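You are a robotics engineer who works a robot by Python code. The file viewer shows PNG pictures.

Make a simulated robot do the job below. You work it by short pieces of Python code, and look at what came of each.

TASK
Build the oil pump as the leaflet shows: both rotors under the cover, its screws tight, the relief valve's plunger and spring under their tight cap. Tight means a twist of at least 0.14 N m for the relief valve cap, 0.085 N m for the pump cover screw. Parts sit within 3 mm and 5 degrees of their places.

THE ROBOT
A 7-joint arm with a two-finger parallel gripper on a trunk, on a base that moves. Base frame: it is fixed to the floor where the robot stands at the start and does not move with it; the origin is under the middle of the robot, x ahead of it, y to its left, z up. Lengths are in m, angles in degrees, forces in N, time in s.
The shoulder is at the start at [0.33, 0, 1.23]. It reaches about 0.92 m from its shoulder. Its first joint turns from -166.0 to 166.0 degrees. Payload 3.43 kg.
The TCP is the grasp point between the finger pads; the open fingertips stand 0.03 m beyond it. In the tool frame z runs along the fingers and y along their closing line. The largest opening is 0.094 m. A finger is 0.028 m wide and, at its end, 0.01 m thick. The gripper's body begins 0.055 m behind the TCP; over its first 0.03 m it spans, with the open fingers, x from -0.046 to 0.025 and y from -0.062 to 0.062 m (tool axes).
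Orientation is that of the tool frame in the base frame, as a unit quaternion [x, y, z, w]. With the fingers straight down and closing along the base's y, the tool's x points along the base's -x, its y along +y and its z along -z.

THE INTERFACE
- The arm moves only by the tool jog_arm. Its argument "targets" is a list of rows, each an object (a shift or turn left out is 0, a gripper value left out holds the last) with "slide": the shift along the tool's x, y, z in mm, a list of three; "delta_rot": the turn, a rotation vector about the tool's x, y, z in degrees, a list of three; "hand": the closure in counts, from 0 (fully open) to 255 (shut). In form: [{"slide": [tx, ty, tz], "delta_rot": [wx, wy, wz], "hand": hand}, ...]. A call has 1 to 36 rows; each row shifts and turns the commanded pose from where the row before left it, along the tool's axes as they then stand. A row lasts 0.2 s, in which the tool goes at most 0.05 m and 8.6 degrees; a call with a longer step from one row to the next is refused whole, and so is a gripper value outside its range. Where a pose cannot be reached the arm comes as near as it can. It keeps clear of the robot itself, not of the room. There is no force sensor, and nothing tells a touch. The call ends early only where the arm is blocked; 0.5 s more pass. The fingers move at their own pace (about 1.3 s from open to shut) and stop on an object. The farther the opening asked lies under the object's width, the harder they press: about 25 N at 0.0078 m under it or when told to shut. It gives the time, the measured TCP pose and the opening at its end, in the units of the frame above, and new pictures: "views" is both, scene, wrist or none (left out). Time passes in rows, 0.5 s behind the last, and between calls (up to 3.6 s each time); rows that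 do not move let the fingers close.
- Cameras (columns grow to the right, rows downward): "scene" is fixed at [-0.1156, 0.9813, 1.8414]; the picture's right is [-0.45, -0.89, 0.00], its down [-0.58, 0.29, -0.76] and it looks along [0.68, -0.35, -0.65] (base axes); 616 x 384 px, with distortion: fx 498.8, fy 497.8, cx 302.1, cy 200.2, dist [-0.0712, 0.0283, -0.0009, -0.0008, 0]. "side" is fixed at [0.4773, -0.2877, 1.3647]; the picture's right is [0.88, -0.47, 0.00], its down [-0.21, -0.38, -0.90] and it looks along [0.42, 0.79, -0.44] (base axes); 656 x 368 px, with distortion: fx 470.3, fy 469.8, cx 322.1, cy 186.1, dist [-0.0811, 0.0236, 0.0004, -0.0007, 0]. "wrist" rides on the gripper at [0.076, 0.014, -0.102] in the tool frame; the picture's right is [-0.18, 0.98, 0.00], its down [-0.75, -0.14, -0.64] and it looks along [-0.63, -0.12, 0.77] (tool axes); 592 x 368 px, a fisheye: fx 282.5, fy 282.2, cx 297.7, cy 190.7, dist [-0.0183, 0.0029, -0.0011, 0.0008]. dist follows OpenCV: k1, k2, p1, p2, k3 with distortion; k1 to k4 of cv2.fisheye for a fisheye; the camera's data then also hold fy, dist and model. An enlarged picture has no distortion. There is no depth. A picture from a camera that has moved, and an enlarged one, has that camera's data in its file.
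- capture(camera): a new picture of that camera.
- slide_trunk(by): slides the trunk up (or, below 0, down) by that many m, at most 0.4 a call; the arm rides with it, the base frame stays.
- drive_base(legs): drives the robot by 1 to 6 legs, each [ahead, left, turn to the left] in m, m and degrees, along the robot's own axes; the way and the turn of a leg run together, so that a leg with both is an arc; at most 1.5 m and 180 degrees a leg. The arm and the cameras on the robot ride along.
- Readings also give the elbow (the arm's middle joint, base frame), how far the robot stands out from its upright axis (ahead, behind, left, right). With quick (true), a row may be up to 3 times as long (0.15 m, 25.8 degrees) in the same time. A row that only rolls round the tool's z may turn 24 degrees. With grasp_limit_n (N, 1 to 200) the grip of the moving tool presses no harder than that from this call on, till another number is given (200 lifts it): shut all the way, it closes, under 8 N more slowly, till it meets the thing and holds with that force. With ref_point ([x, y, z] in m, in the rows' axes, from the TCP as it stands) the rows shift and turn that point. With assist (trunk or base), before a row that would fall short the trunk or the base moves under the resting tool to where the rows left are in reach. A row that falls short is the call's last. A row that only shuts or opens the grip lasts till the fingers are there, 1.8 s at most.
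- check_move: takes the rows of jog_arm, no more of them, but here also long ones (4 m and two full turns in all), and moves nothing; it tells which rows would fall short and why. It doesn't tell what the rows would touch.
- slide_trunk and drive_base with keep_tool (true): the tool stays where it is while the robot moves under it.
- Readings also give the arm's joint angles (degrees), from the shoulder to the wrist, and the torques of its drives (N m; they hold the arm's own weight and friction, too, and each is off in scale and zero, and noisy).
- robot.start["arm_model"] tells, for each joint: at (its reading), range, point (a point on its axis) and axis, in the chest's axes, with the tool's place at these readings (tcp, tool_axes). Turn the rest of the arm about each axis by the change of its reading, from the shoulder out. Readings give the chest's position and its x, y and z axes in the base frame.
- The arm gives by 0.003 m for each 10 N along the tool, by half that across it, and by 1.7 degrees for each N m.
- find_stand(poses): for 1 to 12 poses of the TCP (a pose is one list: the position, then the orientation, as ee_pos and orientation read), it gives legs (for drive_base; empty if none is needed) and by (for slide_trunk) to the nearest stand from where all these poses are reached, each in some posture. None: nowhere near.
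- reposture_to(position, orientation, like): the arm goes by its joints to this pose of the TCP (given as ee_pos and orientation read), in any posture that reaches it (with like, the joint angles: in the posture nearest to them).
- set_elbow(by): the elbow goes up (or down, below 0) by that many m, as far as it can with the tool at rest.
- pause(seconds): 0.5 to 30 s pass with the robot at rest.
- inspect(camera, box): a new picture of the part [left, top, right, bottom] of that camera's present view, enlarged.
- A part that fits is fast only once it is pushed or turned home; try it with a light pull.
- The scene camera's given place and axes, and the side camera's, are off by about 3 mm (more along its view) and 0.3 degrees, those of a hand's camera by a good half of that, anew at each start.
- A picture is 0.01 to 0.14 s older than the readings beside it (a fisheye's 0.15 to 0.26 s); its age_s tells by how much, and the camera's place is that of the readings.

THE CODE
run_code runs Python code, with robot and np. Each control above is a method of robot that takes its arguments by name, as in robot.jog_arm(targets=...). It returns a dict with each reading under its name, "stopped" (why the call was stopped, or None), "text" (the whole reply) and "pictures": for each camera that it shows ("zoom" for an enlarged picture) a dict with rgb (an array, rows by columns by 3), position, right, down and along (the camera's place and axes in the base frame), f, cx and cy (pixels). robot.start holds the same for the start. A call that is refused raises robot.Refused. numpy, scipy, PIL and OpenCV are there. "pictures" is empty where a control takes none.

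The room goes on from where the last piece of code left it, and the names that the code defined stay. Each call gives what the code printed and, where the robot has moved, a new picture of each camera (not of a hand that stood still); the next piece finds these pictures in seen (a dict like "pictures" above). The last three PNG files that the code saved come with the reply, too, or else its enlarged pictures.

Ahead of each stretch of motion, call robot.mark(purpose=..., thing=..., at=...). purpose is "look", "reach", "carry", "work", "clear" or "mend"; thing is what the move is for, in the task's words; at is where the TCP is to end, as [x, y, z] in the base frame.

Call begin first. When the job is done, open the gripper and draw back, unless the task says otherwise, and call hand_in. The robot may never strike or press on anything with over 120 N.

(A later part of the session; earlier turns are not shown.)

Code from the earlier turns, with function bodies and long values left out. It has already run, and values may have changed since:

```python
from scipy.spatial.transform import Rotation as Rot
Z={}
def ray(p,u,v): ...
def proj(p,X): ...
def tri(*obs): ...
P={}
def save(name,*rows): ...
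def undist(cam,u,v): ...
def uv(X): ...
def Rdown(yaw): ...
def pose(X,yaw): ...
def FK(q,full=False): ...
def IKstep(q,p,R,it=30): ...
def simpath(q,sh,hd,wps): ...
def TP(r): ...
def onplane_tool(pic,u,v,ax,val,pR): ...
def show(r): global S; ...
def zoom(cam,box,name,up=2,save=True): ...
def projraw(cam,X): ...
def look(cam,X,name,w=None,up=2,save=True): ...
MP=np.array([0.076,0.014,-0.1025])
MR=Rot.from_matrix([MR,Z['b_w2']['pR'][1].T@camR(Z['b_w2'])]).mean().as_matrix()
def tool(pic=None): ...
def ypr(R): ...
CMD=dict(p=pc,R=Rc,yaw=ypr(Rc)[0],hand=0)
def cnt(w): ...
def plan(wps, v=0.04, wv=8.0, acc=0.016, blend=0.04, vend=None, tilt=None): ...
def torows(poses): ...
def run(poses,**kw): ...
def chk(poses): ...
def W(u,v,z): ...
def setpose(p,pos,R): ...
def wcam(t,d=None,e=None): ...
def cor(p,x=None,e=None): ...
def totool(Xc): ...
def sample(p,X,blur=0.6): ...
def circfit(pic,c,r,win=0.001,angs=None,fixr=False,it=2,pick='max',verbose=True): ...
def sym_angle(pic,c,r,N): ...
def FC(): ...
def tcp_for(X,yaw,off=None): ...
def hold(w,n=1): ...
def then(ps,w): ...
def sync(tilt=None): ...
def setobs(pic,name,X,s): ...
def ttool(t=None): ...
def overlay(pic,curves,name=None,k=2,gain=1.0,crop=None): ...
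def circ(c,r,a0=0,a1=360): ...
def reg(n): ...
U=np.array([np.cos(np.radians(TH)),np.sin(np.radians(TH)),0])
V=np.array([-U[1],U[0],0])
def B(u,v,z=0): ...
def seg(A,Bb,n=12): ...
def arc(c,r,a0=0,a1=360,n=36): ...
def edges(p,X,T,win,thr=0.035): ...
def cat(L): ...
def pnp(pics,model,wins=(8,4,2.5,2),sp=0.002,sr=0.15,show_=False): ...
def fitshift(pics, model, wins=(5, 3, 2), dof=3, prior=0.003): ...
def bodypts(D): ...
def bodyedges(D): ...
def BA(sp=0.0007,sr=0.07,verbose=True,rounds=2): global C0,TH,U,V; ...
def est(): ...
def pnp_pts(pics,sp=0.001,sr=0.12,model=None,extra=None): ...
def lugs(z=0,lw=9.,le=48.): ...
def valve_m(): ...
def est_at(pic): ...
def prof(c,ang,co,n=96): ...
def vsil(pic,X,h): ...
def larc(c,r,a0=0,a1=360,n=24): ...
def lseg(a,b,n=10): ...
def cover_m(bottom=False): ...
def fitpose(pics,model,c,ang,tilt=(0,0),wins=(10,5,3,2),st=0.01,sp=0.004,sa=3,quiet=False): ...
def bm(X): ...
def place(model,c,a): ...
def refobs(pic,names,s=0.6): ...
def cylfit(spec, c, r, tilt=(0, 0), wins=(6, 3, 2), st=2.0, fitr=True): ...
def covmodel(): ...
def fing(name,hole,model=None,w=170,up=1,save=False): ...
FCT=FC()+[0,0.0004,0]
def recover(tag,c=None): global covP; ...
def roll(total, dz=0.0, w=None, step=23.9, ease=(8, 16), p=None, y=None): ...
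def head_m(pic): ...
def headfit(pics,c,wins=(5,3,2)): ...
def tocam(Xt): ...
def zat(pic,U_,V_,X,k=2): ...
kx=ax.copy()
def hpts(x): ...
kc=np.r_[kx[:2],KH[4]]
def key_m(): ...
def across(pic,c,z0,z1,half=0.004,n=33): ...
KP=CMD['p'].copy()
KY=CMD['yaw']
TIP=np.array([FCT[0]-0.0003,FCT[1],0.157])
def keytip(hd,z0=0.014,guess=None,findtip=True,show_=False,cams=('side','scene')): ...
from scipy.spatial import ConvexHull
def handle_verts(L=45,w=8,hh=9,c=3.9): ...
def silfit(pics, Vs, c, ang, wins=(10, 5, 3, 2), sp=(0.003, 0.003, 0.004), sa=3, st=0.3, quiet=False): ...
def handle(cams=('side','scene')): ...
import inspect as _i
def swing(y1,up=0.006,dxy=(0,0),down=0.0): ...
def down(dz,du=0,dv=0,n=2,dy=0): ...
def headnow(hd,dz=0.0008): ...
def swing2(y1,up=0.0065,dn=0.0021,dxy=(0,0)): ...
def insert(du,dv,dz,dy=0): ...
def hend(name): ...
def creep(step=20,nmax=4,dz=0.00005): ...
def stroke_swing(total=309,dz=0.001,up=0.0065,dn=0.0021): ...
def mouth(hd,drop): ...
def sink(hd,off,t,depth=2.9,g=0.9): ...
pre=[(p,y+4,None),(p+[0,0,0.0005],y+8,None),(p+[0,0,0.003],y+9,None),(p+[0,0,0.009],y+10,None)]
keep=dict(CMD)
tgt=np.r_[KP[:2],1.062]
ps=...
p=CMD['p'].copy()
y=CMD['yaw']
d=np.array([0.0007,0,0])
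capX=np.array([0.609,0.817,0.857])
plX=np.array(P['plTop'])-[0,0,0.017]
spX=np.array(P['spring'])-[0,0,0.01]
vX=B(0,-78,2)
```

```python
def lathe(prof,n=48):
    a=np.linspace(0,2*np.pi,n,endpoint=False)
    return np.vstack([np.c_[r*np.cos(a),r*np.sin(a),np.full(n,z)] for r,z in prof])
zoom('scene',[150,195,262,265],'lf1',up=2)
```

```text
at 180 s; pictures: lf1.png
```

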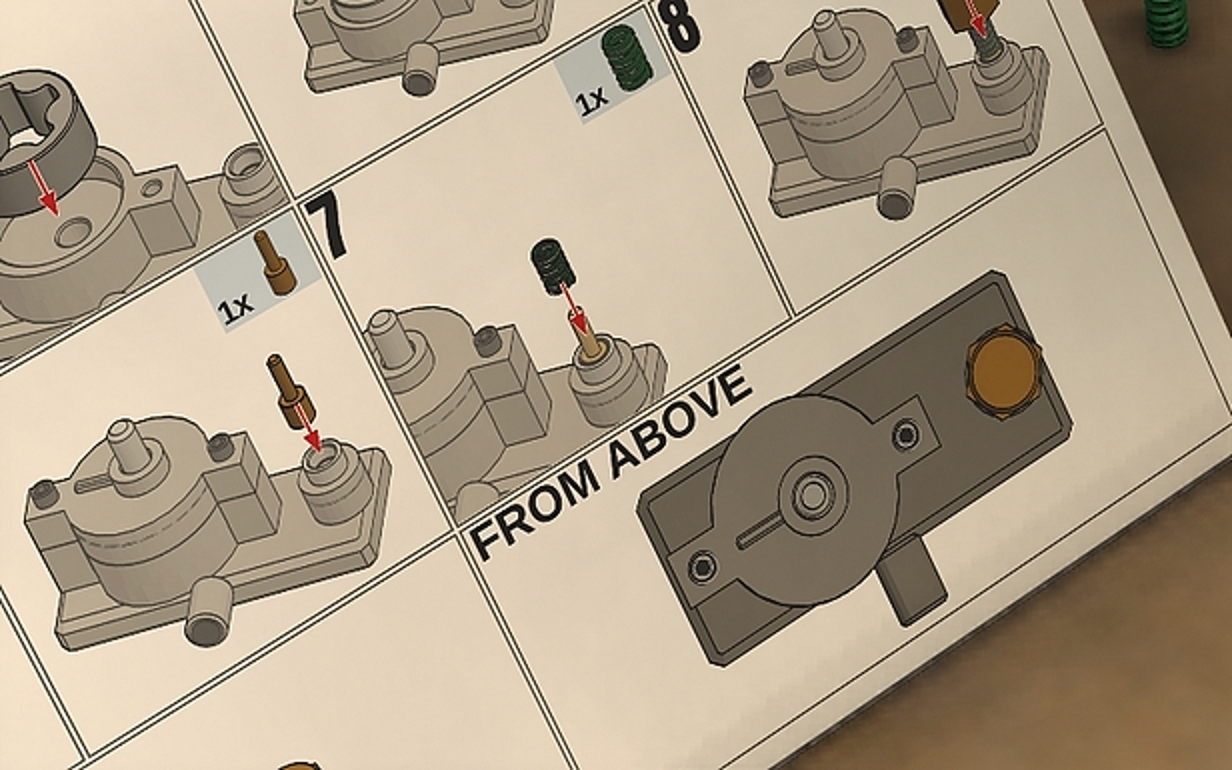

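```python
def cpix(n,X,k,hw,x,y):
    u,v=((proj(cor(n),X)[0]+0.5)*k).astype(int); return cor(n),(u-hw+x+0.5)/k-0.5,(v-hw+y+0.5)/k-0.5
T=lambda nm,X,a,b,col: tri(cpix(nm+'_sc',X,4,220,a[0]-440*col,a[1]),cpix(nm+'_sd',X,4,220,b[0]-440*col,b[1]-440))
plT=T('pl',plX,(188,112),(202,527),0); plS=T('pl',plX,(228,250),(228,700),0); spT=T('sp',spX,(657,155),(661,568),1); cpT=T('cap',capX,(1062,112),(1068,490),2)
for a in (plT,plS,spT,cpT): print(np.round(a[0],4),np.round(bm(a[0]),1),np.round(a[1],4))
from scipy.optimize import least_squares
def lathefit(pics,c,prof,x0,sg,wins=(5,3,2),tilt=0.05,quiet=False):
    # prof(x) -> list of convex parts, each a list of (r,z) in mm; outline of their union
    x=np.r_[0,0,0,0,0,x0].astype(float); xa=x.copy(); s_=np.r_[3,3,3,tilt,tilt,sg]
    def verts(x):
        R=Rot.from_rotvec(np.radians(x[3])*V-np.radians(x[4])*U).as_matrix()
        return [np.array(c)+(x[0]*U+x[1]*V+[0,0,x[2]])/1000+lathe(pp,40)@R.T/1000 for pp in prof(x[5:])]
    for win in wins:
        D=[]; Vs=verts(x)
        for n in pics:
            p=cor(n); Q=[proj(p,v) for v in Vs]; Hs=[ConvexHull(q) for q in Q]
            for i,(q,Hh) in enumerate(zip(Q,Hs)):
                hv=Hh.vertices; I=[]
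                for a,b in zip(hv,np.roll(hv,-1)):
                    m=max(1,int(np.linalg.norm(q[a]-q[b])/1.5))
                    I+=[(a,b,(t+0.5)/m) for t in range(m)]
                a,b,t=[np.array(z) for z in zip(*I)]; X=Vs[i][a]*(1-t[:,None])+Vs[i][b]*t[:,None]; qq=proj(p,X); vis=np.ones(len(X),bool)
                for j,Hj in enumerate(Hs):
                    if j!=i: vis&=(qq@Hj.equations[:,:2].T+Hj.equations[:,2]).max(1)>1.5
                Tt=Vs[i][b]-Vs[i][a]; Tt/=np.linalg.norm(Tt,axis=1)[:,None]
                e,nn,ok=edges(p,X,Tt,win); ok&=vis; D.append((p,i,a[ok],b[ok],t[ok],e[ok],nn[ok]))
        def f(x):
            Vs=verts(x); d=np.concatenate([((proj(p,Vs[i][a]*(1-t[:,None])+Vs[i][b]*t[:,None])-e)*nn).sum(1) for p,i,a,b,t,e,nn in D if len(a)])/(0.5*max(1,win/2))
            return np.r_[0.6*np.sign(d)*np.sqrt(np.log1p(d*d)),(x-xa)/s_]
        s=least_squares(f,x); x=s.x
    out=np.array(c)+(x[0]*U+x[1]*V+[0,0,x[2]])/1000; nn=len(s.fun)-len(x)
    if not quiet: print('lathe',pics,'inl',int((np.abs(s.fun[:nn])<0.6).sum()),'/',nn,'base',np.round(out,4),'body',np.round(bm(out),2),'lean',np.round(x[3:5],2),'dims',np.round(x[5:],2))
    return out,x[3:5],x[5:],verts(x)
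PL=lambda d:[[(d[0]-0.5,0),(d[0],0.5),(d[0],d[1]-0.5),(d[0]-0.5,d[1])],[(d[2],d[1]),(d[2],d[3]-0.7),(d[2]-0.7,d[3])]]
plB,_,plD,vv=lathefit(['pl_sc','pl_sd'],np.r_[plS[0][:2],plT[0][2]-0.034],PL,[5.7,12,2.7,34],[1,2,1,2])
SP=lambda d:[[(d[0]-0.7,0),(d[0],0.9),(d[0],d[1]-0.9),(d[0]-0.7,d[1])]]
spB,_,spD,vv2=lathefit(['sp_sc','sp_sd'],spT[0]-[0,0,0.02],SP,[5.3,20],[1,2])
def hulls(n,vv):
    out=[]
    for v in vv: hv=ConvexHull(proj(cor(n),v)).vertices; out.append(v[np.r_[hv,hv[0]]])
    return out
save('a1',[overlay(n,hulls(n,v),k=5,gain=1.5,crop=(X,230)) for n,v,X in (('pl_sc',vv,plX),('pl_sd',vv,plX))],[overlay(n,hulls(n,v),k=5,gain=1.5,crop=(X,230)) for n,v,X in (('sp_sc',vv2,spX),('sp_sd',vv2,spX))])
```

```text
[0.6874 0.9392 0.8749] [ 27.4 458.6 -15.9] [0.0002 0.0002]
[0.6874 0.9393 0.8529] [ 27.4 458.7 -37.9] [0. 0.]
[0.9975 0.5789 0.8592] [213.1  21.  -31.6] [0.0001 0.0001]
[0.6089 0.819  0.8758] [-84.  367.9 -14.9] [0.0001 0.0001]
lathe ['pl_sc', 'pl_sd'] inl 214 / 243 base [0.6874 0.9393 0.8397] body [ 27.44 458.64 -51.1 ] lean [-0.01  0.  ] dims [ 5.85 13.66  2.79 34.79]
Traceback (most recent call last):
  File "code121", line 37, in <module>
    spB,_,spD,vv2=lathefit(['sp_sc','sp_sd'],spT[0]-[0,0,0.02],SP,[5.3,20],[1,2])
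                  ~~~~~~~~^^^^^^^^^^^^^^^^^^^^^^^^^^^^^^^^^^^^^^^^^^^^^^^^^^^^^^^
  File "code121", line 30, in lathefit
    s=least_squares(f,x); x=s.x
  File "code121", line 28, in f
    Vs=verts(x); d=np.concatenate([((proj(p,Vs[i][a]*(1-t[:,None])+Vs[i][b]*t[:,None])-e)*nn).sum(1) for p,i,a,b,t,e,nn in D if len(a)])/(0.5*max(1,win/2))
                   ~~~~~~~~~~~~~~^^^^^^^^^^^^^^^^^^^^^^^^^^^^^^^^^^^^^^^^^^^^^^^^^^^^^^^^^^^^^^^^^^^^^^^^^^^^^^^^^^^^^^^^^^^^^^^^^^^^^^^
ValueError: need at least one array to concatenate
at 180 s; pictures: none, as the robot has not moved
```

```python
TEAL=True
src=_i.getsource(edges).replace("&~teal.any(1)","&(~teal.any(1)|(not TEAL))"); exec(src)
TEAL=False
spB,_,spD,vv2=lathefit(['sp_sc','sp_sd'],spT[0]-[0,0,0.02],SP,[5.3,20],[1,2])
TEAL=True
def hulls(n,vv):
    out=[]
    for v in vv: hv=ConvexHull(proj(cor(n),v)).vertices; out.append(v[np.r_[hv,hv[0]]])
    return out
save('a1',[overlay(n,hulls(n,v),k=5,gain=1.5,crop=(X,230)) for n,v,X in (('pl_sc',vv,plX),('pl_sd',vv,plX))],[overlay(n,hulls(n,v),k=5,gain=1.5,crop=(X,230)) for n,v,X in (('sp_sc',vv2,spX),('sp_sd',vv2,spX))])
# cap: bottom corners
zt=0.8393
for n,pts in (('cap_sc',[(952-880,380),(1203-880,416),(1245-880,293)]),('cap_sd',[(997-880,850-440),(1128-880,861-440),(1254-880,810-440)])):
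    for x,y in pts:
        o,d=ray(*cpix(n,capX,4,220,x,y)); X=o+d*(zt-o[2])/d[2]; e=X[:2]-cpT[0][:2]; print(n,np.round(X,4),'r',round(np.hypot(*e)*1000,1),'ang',round(np.degrees(np.arctan2(e[1],e[0]))%60,1))
```

```text
lathe ['sp_sc', 'sp_sd'] inl 114 / 162 base [0.9976 0.5791 0.8405] body [213.36  21.14 -50.22] lean [ 0. -0.] dims [ 5.69 16.91]
cap_sc [0.6107 0.8338 0.8393] r 15.0 ang 23.1
cap_sc [0.5953 0.8132 0.8393] r 14.7 ang 23.1
cap_sc [0.6071 0.8042 0.8393] r 14.8 ang 23.3
cap_sd [0.5953 0.8138 0.8393] r 14.5 ang 20.8
cap_sd [0.607  0.8048 0.8393] r 14.3 ang 22.4
cap_sd [0.621  0.8108 0.8393] r 14.7 ang 26.0
at 180 s; pictures: a1.png
```

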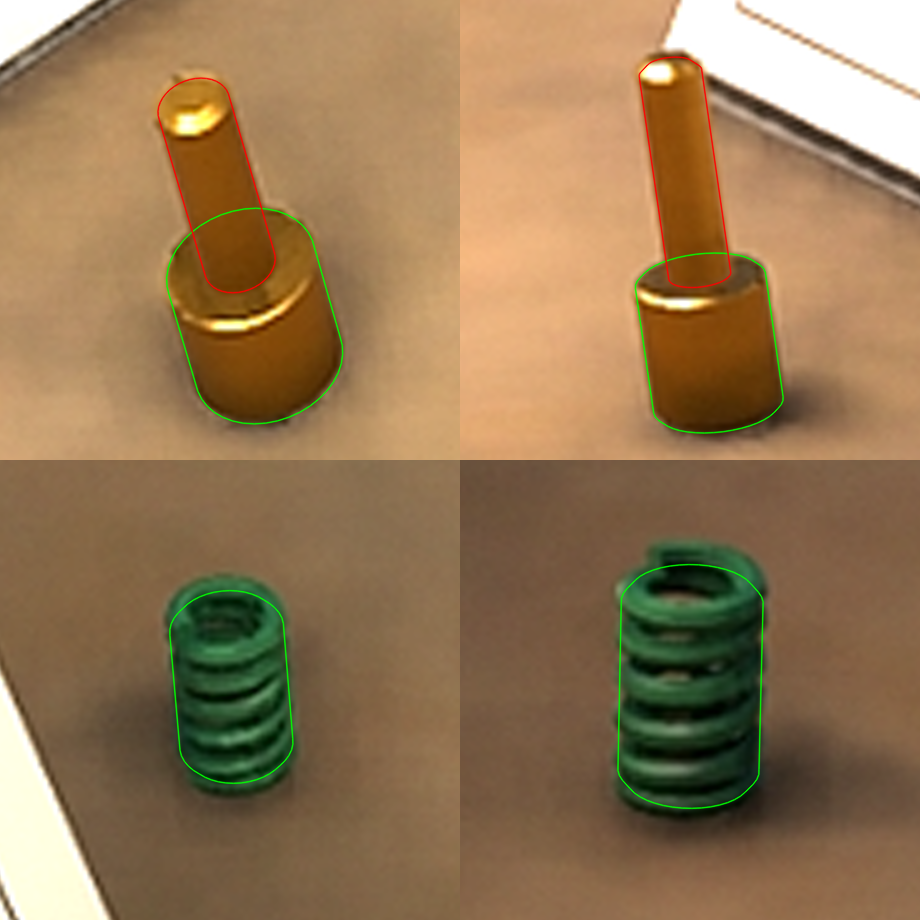

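```python
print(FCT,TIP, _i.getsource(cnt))
p=CMD['p'].copy(); y=CMD['yaw']
plG=tcp_for(np.r_[plB[:2],0.8750-0.0125],18,FCT)
hov=plG+[-0.001,-0.001,0.018]
pre=[(p,y,0.036)]
ps=pre+plan([(np.r_[p[:2],1.055],y+4,0.036),(W(0.03,-0.02,1.03),-20,0.026),(np.r_[hov[:2]-0.008*U[:2],0.975],16,0.022),(hov,18,0.022)],v=0.048,wv=8.4,blend=[0.022,0.12,0.04],vend=0.008)
for X,yy,w in ps: print(np.round(bm(X)[:2]),round(X[2],3),round(yy),w)
chk(ps)
```

```text
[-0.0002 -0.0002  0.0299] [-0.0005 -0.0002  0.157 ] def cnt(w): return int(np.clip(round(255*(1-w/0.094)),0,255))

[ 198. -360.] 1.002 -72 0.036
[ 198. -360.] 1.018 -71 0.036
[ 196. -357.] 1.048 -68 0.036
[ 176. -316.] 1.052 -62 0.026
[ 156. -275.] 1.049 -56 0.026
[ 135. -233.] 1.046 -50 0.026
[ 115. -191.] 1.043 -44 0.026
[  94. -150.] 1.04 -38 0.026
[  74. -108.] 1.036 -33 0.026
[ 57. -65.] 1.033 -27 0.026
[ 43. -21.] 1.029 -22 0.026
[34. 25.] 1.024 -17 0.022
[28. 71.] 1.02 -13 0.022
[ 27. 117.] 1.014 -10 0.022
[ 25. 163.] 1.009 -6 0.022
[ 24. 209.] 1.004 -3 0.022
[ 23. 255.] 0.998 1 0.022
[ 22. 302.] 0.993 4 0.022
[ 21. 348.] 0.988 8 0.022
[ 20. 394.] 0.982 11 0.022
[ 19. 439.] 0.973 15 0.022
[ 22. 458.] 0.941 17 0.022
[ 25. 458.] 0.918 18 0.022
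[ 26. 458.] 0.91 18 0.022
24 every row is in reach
at 180 s; pictures: scene, wrist, side
```

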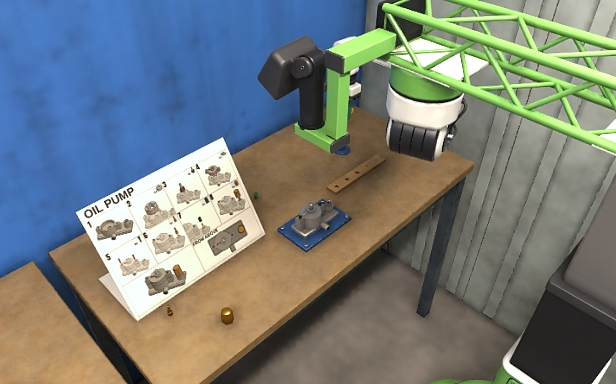

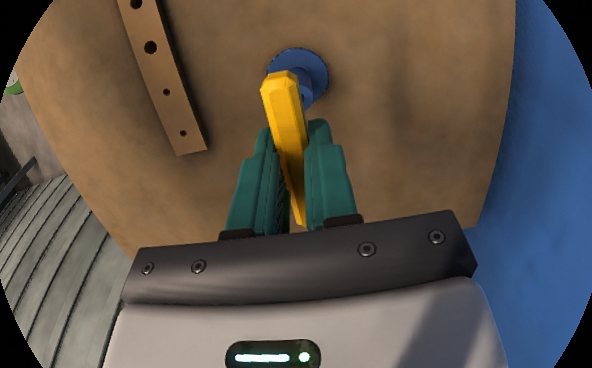

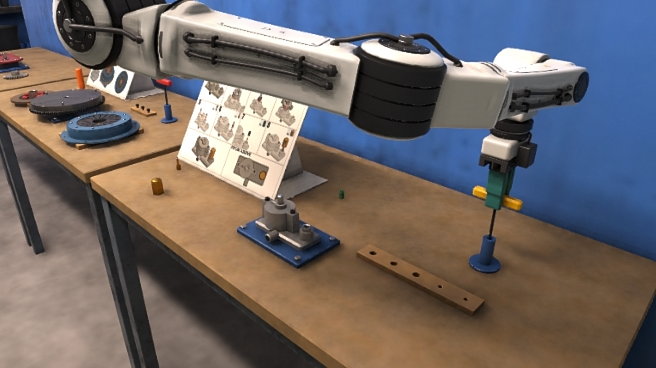

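```python
p=CMD['p'].copy(); y=CMD['yaw']
robot.mark(purpose='clear',thing='hex key',at=[float(p[0]),float(p[1]),1.036])
r=run([(p,y,0.034),(p+[0,0,0.009],y,0.034),(p+[0,0,0.024],y,0.034),(p+[0,0,0.034],y,0.034)])
ps=plan([(W(0.03,-0.02,1.03),-20,0.024),(np.r_[hov[:2]-0.008*U[:2],0.970],16,0.022),(hov,18,0.022)],v=0.048,wv=8.4,blend=[0.12,0.04],vend=0.008)
robot.mark(purpose='reach',thing="relief valve's plunger",at=[float(a) for a in plG])
r=run(ps)
for cam,s in (('scene','sc'),('side','sd'),('wrist','w')): look(cam,plB+[0,0,0.03],'pl_'+s,save=False)
pt,Rt=tool(); fc=pt+Rt@FCT
save('a1',[overlay(n,hulls(n,vv)+[np.array([fc,fc-[0,0,0.03]])],k=k,gain=1.5,crop=(plB+[0,0,0.03],290)) for n,k in (('pl_sc',3),('pl_sd',3),('pl_w',1))])
```

```text
t 181.7 stop None pos [1.0996 0.2104 1.034 ] yaw/tilt [-72.18   0.07   0.09] w 0.034 
  q [70.7, 83.2, -89.3, 65.4, -96.3, 87.8, -95.9] 
  tau [0.44, 31.61, 7.66, 1.27, 1.39, -0.12, -0.11] elbow [-0.13  -0.355  1.254] chest [0.535, 0.3891, 1.2999]
  rows 4 cam-tool [1.1005 0.2113 1.0338] [-72.15   0.06   0.01] minus cmd (mm) [ 1.35  0.22 -2.39]
t 186.6 stop None pos [0.6868 0.9368 0.91  ] yaw/tilt [18.19  0.11  0.02] w 0.0216 
  q [-20.0, 70.2, -91.6, 64.4, -107.3, 80.3, -94.7] 
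  tau [1.36, 29.29, 7.18, 2.92, 1.24, -0.26, -0.13] elbow [0.031 0.134 1.184] chest [0.5352, 0.3897, 1.3082]
  rows 22 cam-tool [0.6865 0.9366 0.9111] [18.12  0.01  0.03] minus cmd (mm) [ 0.28 -1.83  0.65]
at 187 s; pictures: scene, wrist, side, a1.png
```

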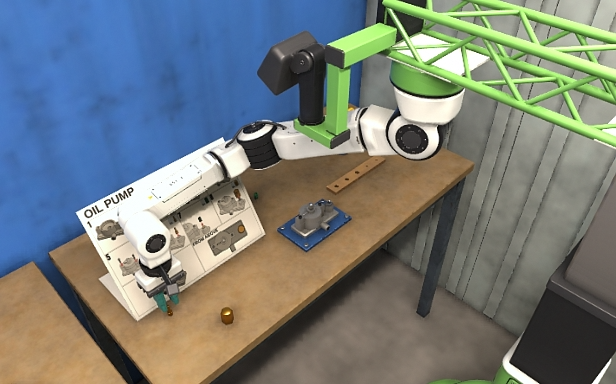

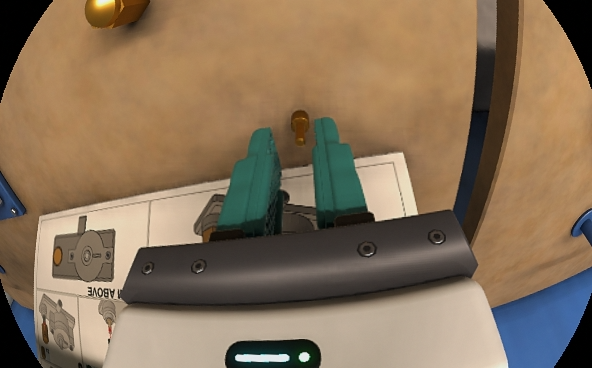

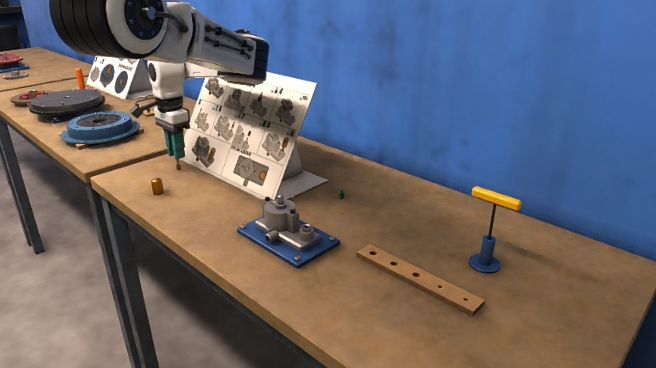

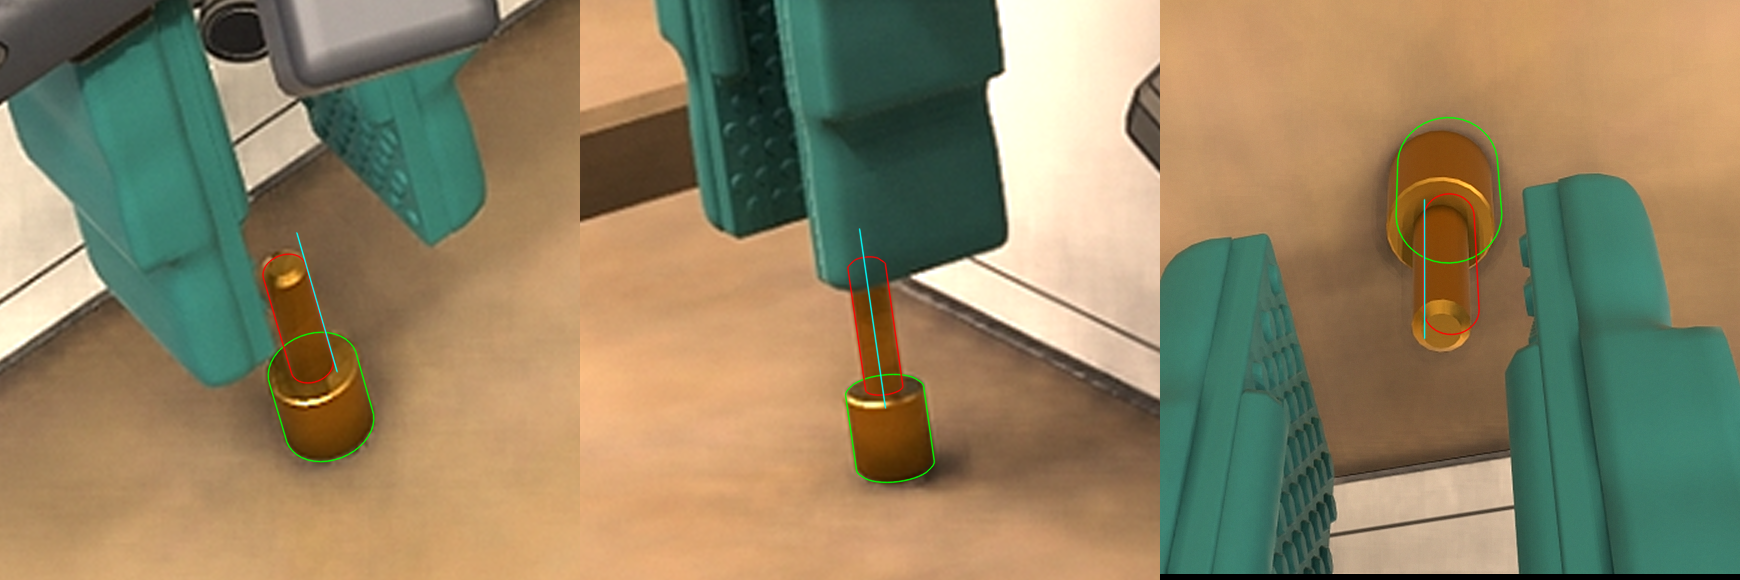

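```python
def intool(pic,X):
    pt,Rt=tool(cor(pic)); return Rt.T@(np.array(X)-pt)
c0=plB+0.0012*U-0.0008*V
b,_,dd,v3=lathefit(['pl_w'],c0,PL,[5.9,13.8,2.85,35],[0.1,0.3,0.1,0.3],wins=(14,8,4,2))
print('stem top in tool',np.round(intool('pl_w',b+[0,0,dd[3]/1000])*1000,2))
overlay('pl_w',hulls('pl_w',v3),'a1',k=2,gain=1.5,crop=(plB+[0,0,0.02],400))
```

```text
lathe ['pl_w'] inl 276 / 339 base [0.6889 0.9386 0.8403] body [ 28.67 457.5  -50.44] lean [-0.01 -0.08] dims [ 6.01 13.22  2.85 35.07]
stem top in tool [-4.91  0.51 37.82]
at 187 s; pictures: a1.png
```

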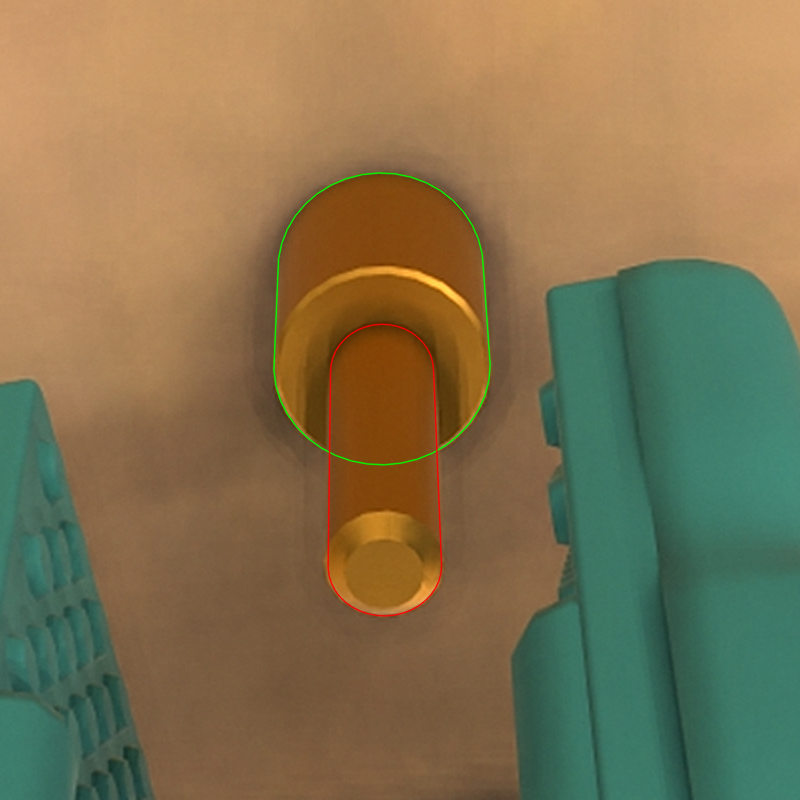

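```python
print(MP,MR)
print(tool(Z['pl_w'])[0],tool(cor('pl_w'))[0],tool()[0],est()[0])
pt,Rt=tool(); print(np.round(Rt.T@(b+[0,0,dd[3]/1000]-pt)*1000,2))
```

```text
[ 0.076   0.014  -0.1025] [[-0.1846 -0.7541 -0.6303]
 [ 0.9828 -0.1416 -0.1185]
 [ 0.0001 -0.6413  0.7673]]
[0.6865 0.9366 0.9111] [0.6844 0.9366 0.9132] [0.6865 0.9366 0.9111] [0.6865 0.9366 0.9111]
[-2.99  1.13 35.68]
at 187 s; pictures: none, as the robot has not moved
```

```python
def intool(X,pic=None):
    pt,Rt=tool(pic); return Rt.T@(np.array(X)-pt)
p=CMD['p'].copy(); y=CMD['yaw']; d=(2.4*U+1.2*V)/1000
r=run([(p+d*0.7-[0,0,0.005],y,0.018),(p+d-[0,0,0.012],y,0.016),(p+d-[0,0,0.0165],y,0.016),(p+d-[0,0,0.0183],y,0.016)])
for cam,s in (('scene','sc'),('side','sd'),('wrist','w')): look(cam,plB+[0,0,0.02],'pl_'+s,save=False)
b,_,dd,v3=lathefit(['pl_w'],plB,PL,[6.0,13.3,2.85,35],[0.1,0.3,0.1,0.3],wins=(20,12,8,4,2))
print('stem top in tool',np.round(intool(b+[0,0,dd[3]/1000])*1000,2))
save('a1',[overlay(n,hulls(n,v),k=k,gain=1.5,crop=(plB+[0,0,0.02],290)) for n,k,v in (('pl_sc',3,vv),('pl_sd',3,vv),('pl_w',1,v3))])
```

```text
t 187.8 stop None pos [0.689  0.9411 0.8894] yaw/tilt [18.19  0.13 -0.1 ] w 0.0159 
  q [-21.3, 68.9, -91.9, 61.0, -107.7, 78.4, -96.4] 
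  tau [0.31, 29.4, 6.81, 2.52, 1.38, -0.27, -0.17] elbow [0.023 0.139 1.174] chest [0.5352, 0.3896, 1.3082]
  rows 4 cam-tool [0.6883 0.9397 0.8922] [18.15  0.   -0.09] minus cmd (mm) [ 0.22 -0.56  0.09]
lathe ['pl_w'] inl 366 / 387 base [0.6889 0.9377 0.8405] body [ 28.37 456.64 -50.3 ] lean [-0.02 -0.03] dims [ 6.04 13.27  3.05 34.78]
stem top in tool [ 0.06 -2.09 16.97]
at 188 s; pictures: scene, wrist, side, a1.png
```

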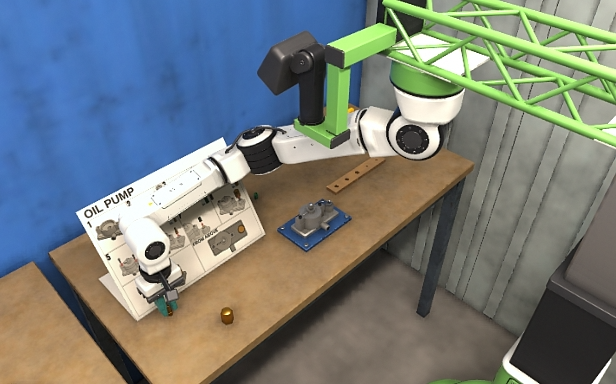

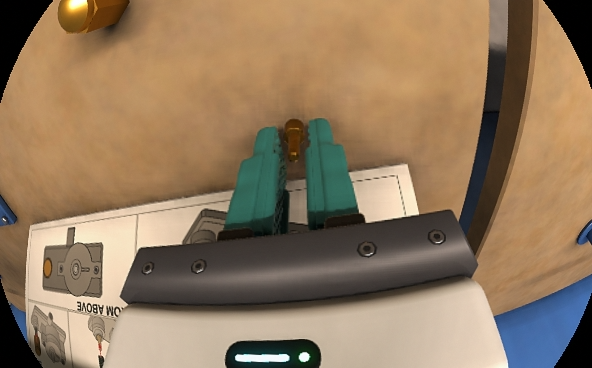

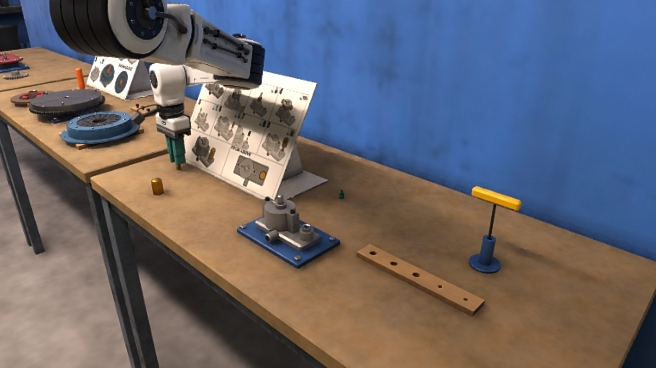

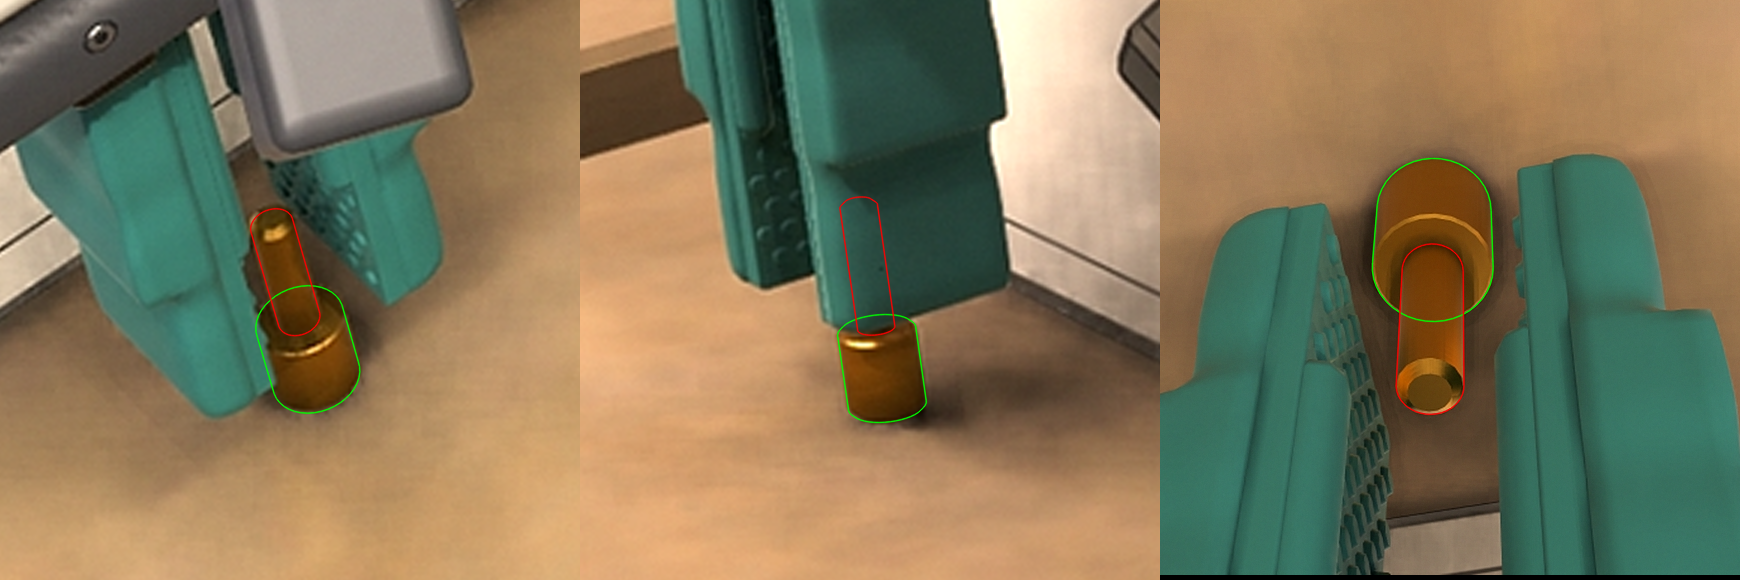

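```python
p=CMD['p'].copy(); y=CMD['yaw']; d=(-1.7*V)/1000
r=run([(p+d,y,None),(p+d,y,0.0)])
for cam,s in (('scene','sc'),('side','sd'),('wrist','w')): look(cam,plB+[0,0,0.02],'pl_'+s,save=False)
TEAL=True
b,ln,dd,v3=lathefit(['pl_w'],plB,PL,[6.0,13.3,3.0,35],[0.05,0.2,0.05,0.2],wins=(20,12,8,4,2),tilt=2)
plTool=intool(b); print('base in tool',np.round(plTool*1000,2))
save('a1',[overlay(n,hulls(n,v),k=k,gain=1.5,crop=(plB+[0,0,0.02],290)) for n,k,v in (('pl_sc',3,vv),('pl_sd',3,vv),('pl_w',1,v3))])
```

```text
t 188.9 stop None pos [0.6876 0.9398 0.8914] yaw/tilt [18.19  0.13 -0.1 ] w 0.0048 
  q [-21.1, 68.8, -92.0, 61.2, -107.8, 78.4, -96.4] 
  tau [0.67, 30.16, 6.84, 2.82, 1.42, -0.23, -0.06] elbow [0.025 0.136 1.176] chest [0.5352, 0.3897, 1.3082]
  rows 2 cam-tool [0.6882 0.9398 0.8909] [18.19  0.07 -0.09] minus cmd (mm) [-0.42  1.18 -1.2 ]
lathe ['pl_w'] inl 109 / 138 base [0.6878 0.939  0.8403] body [ 27.66 458.23 -50.48] lean [-0.1   0.28] dims [ 5.99 13.45  3.02 34.94]
base in tool [ 0.61 -0.6  50.64]
at 189 s; pictures: scene, wrist, side, a1.png
```

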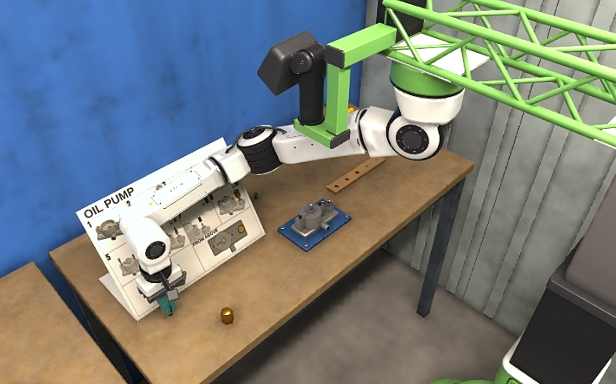

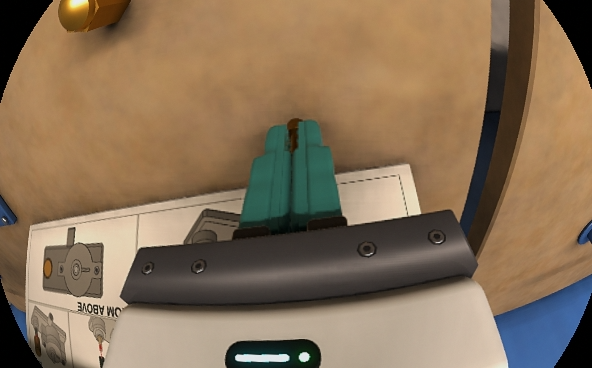

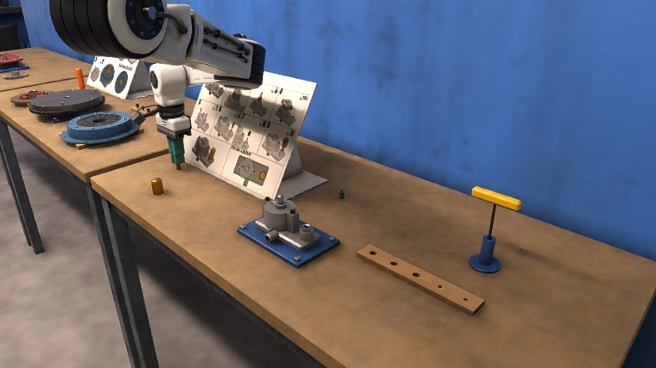

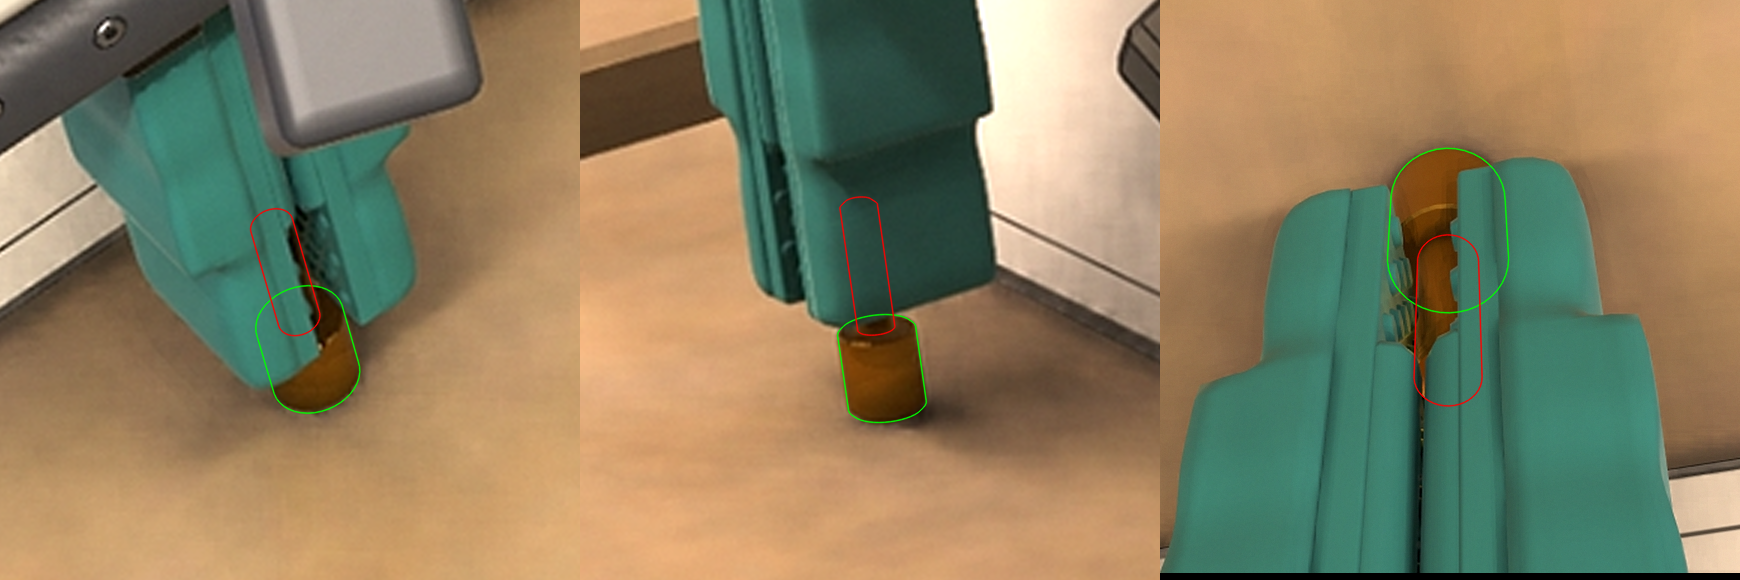

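```python
p=CMD['p'].copy(); y=CMD['yaw']
vX=B(0,-78,2)
hov=tcp_for(vX+[0,0,0.007],18,np.array([0.0004,-0.0004,0.051]))+[-0.001,-0.0005,0]
ps=plan([(np.r_[p[:2]-0.004*U[:2],0.96],18,None),(W(0.005,0.06,1.008),18,None),(np.r_[hov[:2],1.005],18,None),(hov,18,None)],v=0.046,blend=[0.035,0.08,0.03],vend=0.007)
print([np.round(bm(X)-[0,0,51]).tolist() for X,yy,w in ps]); chk(ps)
robot.mark(purpose='carry',thing="relief valve's plunger",at=[float(a) for a in hov-[0,0,0.024]])
r=run(ps)
def plmeas(guess,wins=(12,8,4,2),tilt=1.0):
    for cam,s in (('scene','sc'),('side','sd')): look(cam,vX+[0,0,0.008],'pl_'+s,save=False)
    b,ln,dd,v3=lathefit(['pl_sc','pl_sd'],guess,PL,[5.9,13.6,2.9,35],[0.1,0.2,0.1,0.2],wins=wins,tilt=tilt)
    save('a1',[overlay(n,hulls(n,v3)+[circ(vX,0.00895)],k=k,gain=1.5,crop=(vX+[0,0,0.008],300)) for n,k in (('pl_sc',6),('pl_sd',4))])
    print('base minus rim (u,v,z)',np.round(bm(b)-bm(vX),2)); return b
pt,Rt=tool(); b=plmeas(pt+Rt@plTool)
```

```text
[[27.0, 458.0, -34.0], [26.0, 456.0, -4.0], [23.0, 425.0, 22.0], [21.0, 381.0, 27.0], [19.0, 338.0, 33.0], [16.0, 294.0, 38.0], [14.0, 251.0, 43.0], [12.0, 207.0, 48.0], [10.0, 164.0, 54.0], [8.0, 120.0, 59.0], [6.0, 76.0, 63.0], [4.0, 33.0, 65.0], [2.0, -11.0, 65.0], [0.0, -55.0, 63.0], [-1.0, -78.0, 38.0], [-1.0, -78.0, 16.0], [-1.0, -78.0, 9.0]]
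17 every row is in reach
t 192.7 stop None pos [0.824  0.4191 0.9492] yaw/tilt [18.19 -0.02  0.11] w 0.0048 
  q [73.0, 82.4, -113.0, 126.5, -110.2, 76.5, -123.4] 
  tau [1.14, 20.53, 6.71, 2.81, 1.4, -0.24, -0.16] elbow [-0.15  -0.36   1.242] chest [0.535, 0.3894, 1.3053]
  rows 17 cam-tool [0.8246 0.4194 0.9473] [18.17 -0.01  0.06] minus cmd (mm) [ 0.79 -0.35 -3.47]
lathe ['pl_sc', 'pl_sd'] inl 99 / 110 base [0.824  0.419  0.8969] body [ -0.68 -78.53   6.17] lean [-0.36  0.22] dims [ 5.79 13.62  2.9  35.  ]
base minus rim (u,v,z) [-0.68 -0.53  4.17]
at 193 s; pictures: scene, wrist, side, a1.png
```

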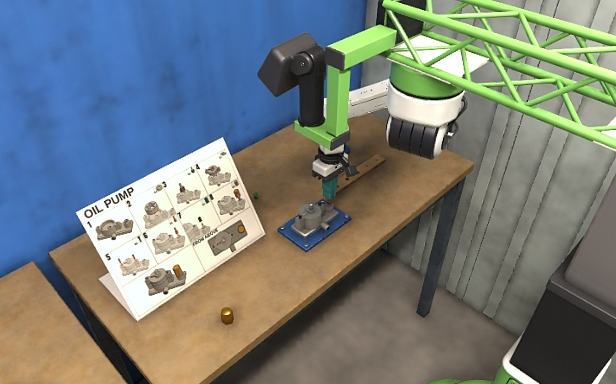

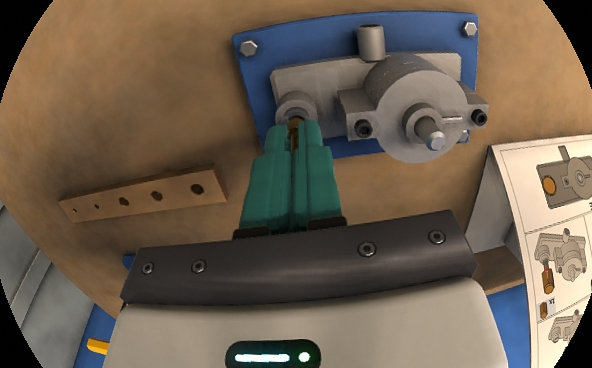

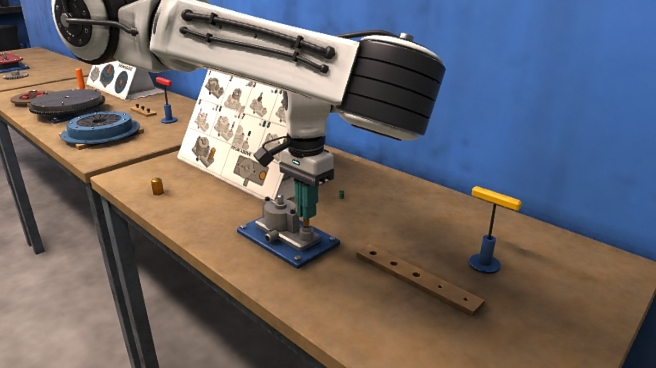

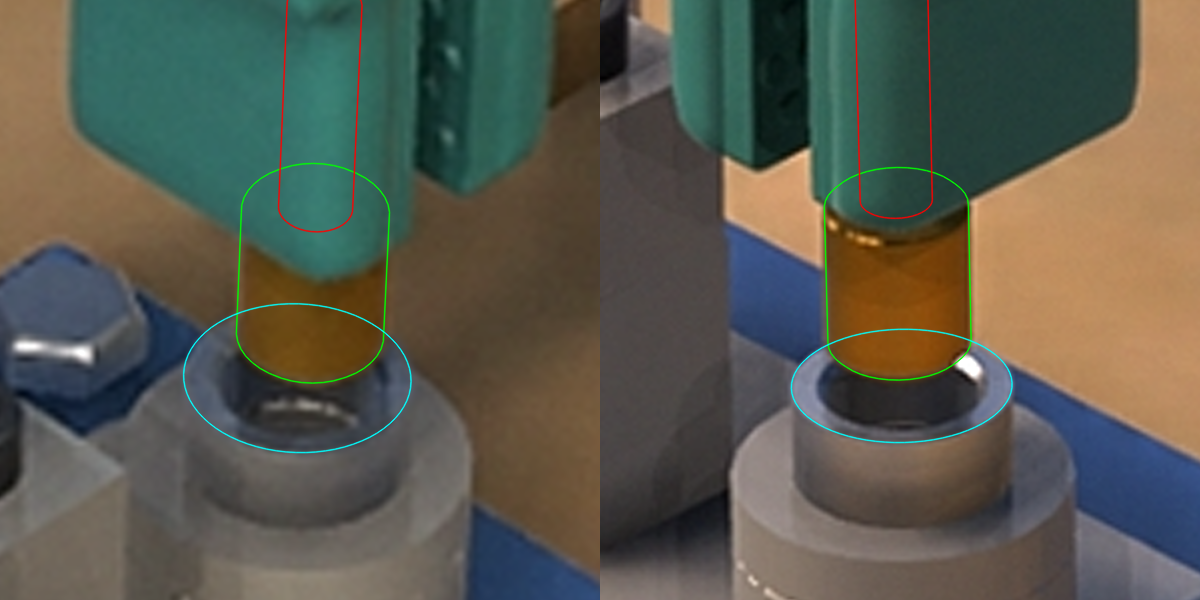

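```python
r=run(down(3.3,0.45,0.35,n=2))
b=plmeas(b+(0.45*U+0.35*V)/1000-[0,0,0.0033],wins=(6,4,2))
zoom('scene',[186,216,212,238],'lf1',up=2)
```

```text
t 193.4 stop None pos [0.8244 0.4201 0.9452] yaw/tilt [18.19 -0.02  0.11] w 0.0048 
  q [72.8, 82.1, -113.3, 126.3, -110.5, 76.4, -123.3] 
  tau [1.11, 20.41, 6.46, 2.77, 1.17, -0.22, -0.05] elbow [-0.147 -0.359  1.241] chest [0.535, 0.3894, 1.3052]
  rows 2 cam-tool [0.824  0.4201 0.9452] [18.08 -0.15  0.08] minus cmd (mm) [-0.09 -0.13 -2.29]
lathe ['pl_sc', 'pl_sd'] inl 93 / 110 base [0.8239 0.4199 0.894 ] body [ -0.53 -77.67   3.21] lean [-0.09 -0.05] dims [ 5.77 13.6   2.9  35.  ]
base minus rim (u,v,z) [-0.53  0.33  1.21]
at 193 s; pictures: scene, wrist, side, a1.png, lf1.png
```

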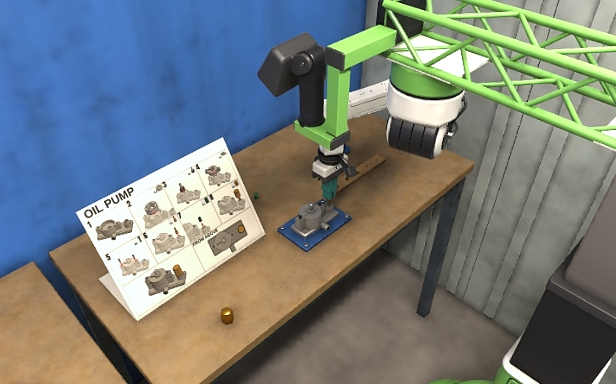

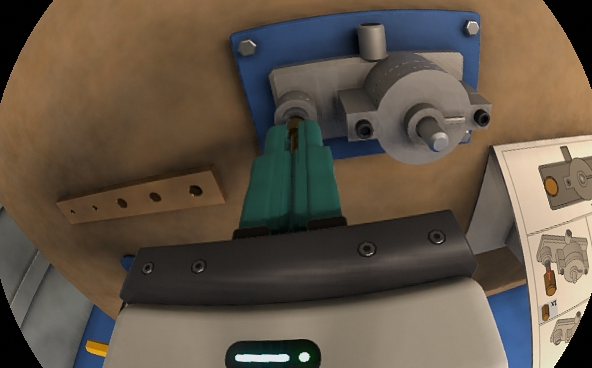

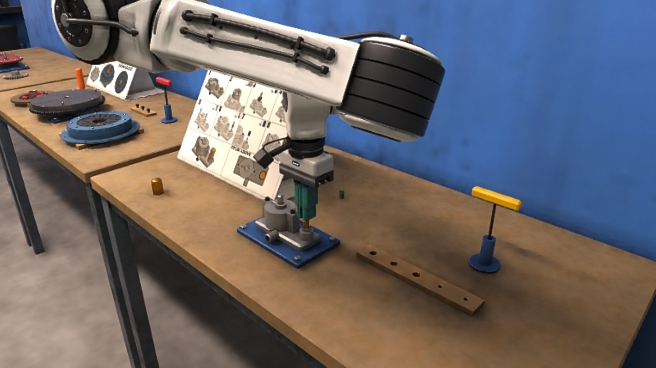

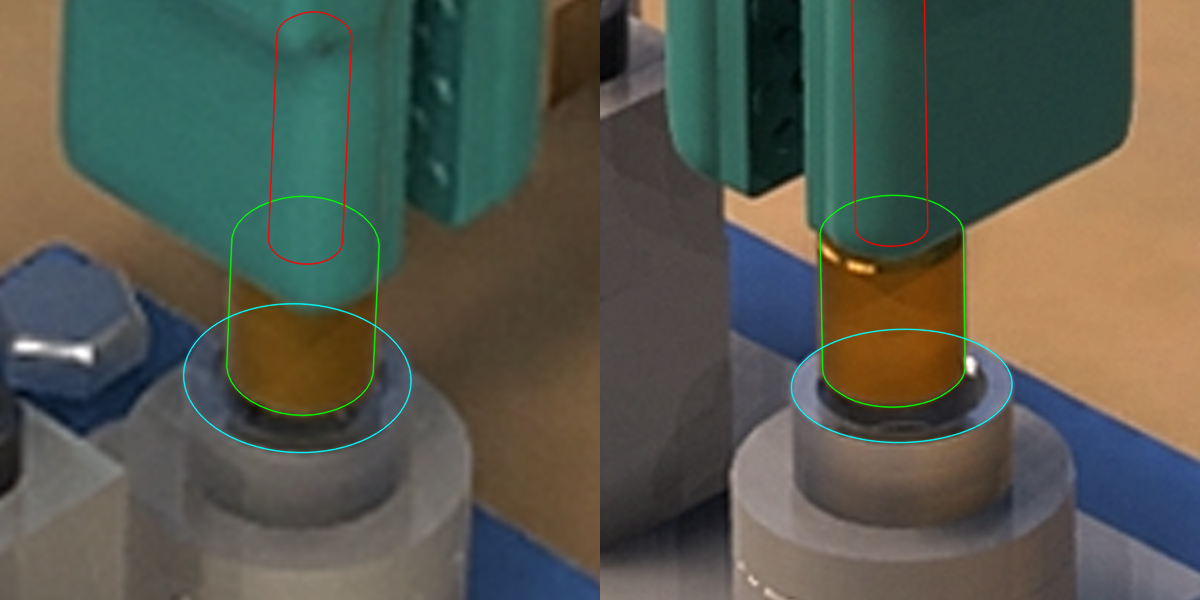

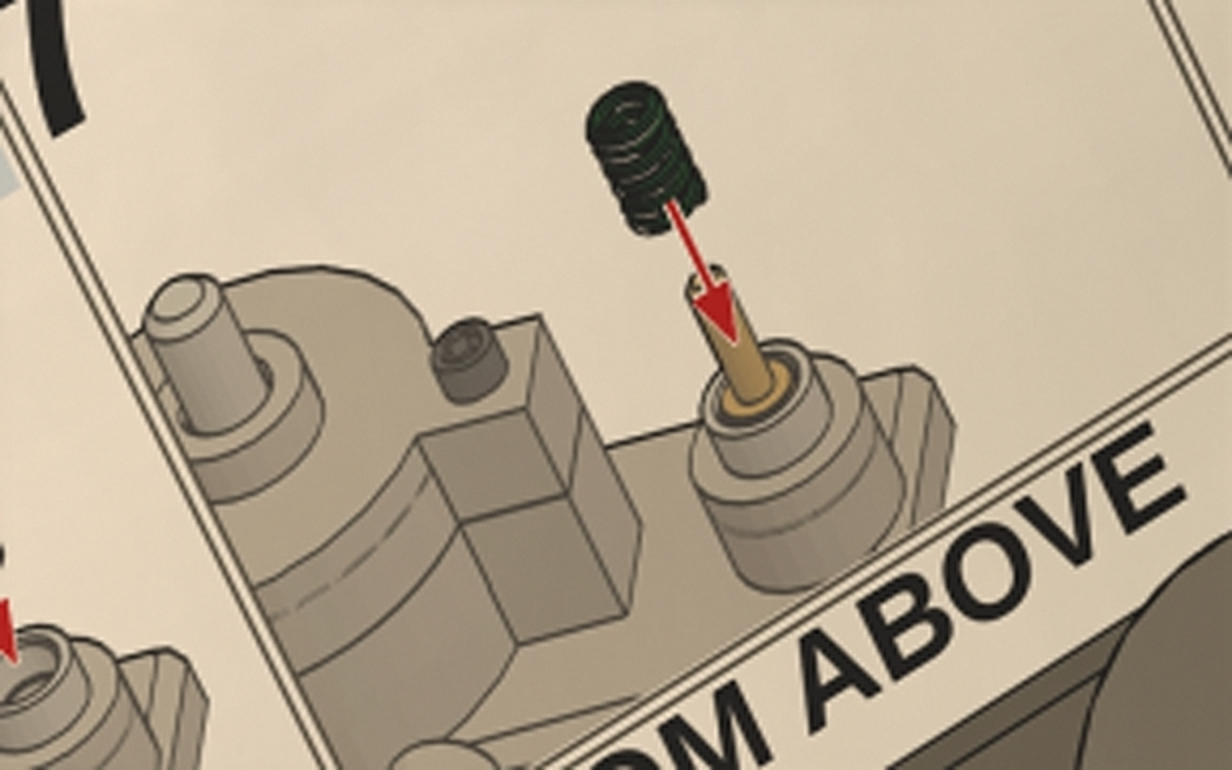

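```python
p=CMD['p'].copy(); y=CMD['yaw']; d=(0.5*U-0.25*V)/1000
r=run([(p+d-[0,0,z/1000],y,None) for z in (0.4,1.8,4,7,10,12.5,14.4)])
for cam,s in (('scene','sc'),('side','sd')): look(cam,vX+[0,0,0.008],'pl_'+s,save=False)
b2=b-[0,0,0.0144]+d
vs=[b2+lathe(pp,40)/1000 for pp in PL([5.8,13.6,2.9,35])]
save('a1',[overlay(n,hulls(n,vs)+[circ(vX,0.00895)],k=k,gain=1.8,crop=(vX+[0,0,0.008],300)) for n,k in (('pl_sc',6),('pl_sd',4))])
```

```text
t 195.1 stop None pos [0.8248 0.4209 0.9308] yaw/tilt [18.19  0.1   0.13] w 0.0048 
  q [72.9, 80.4, -114.6, 124.9, -112.4, 76.0, -124.0] 
  tau [0.84, 20.15, 6.68, 2.77, 1.11, -0.33, -0.15] elbow [-0.15  -0.356  1.231] chest [0.5348, 0.3895, 1.3061]
  rows 7 cam-tool [0.8265 0.4205 0.9309] [18.09 -0.07  0.09] minus cmd (mm) [ 1.81  0.34 -2.2 ]
at 195 s; pictures: scene, wrist, side, a1.png
```

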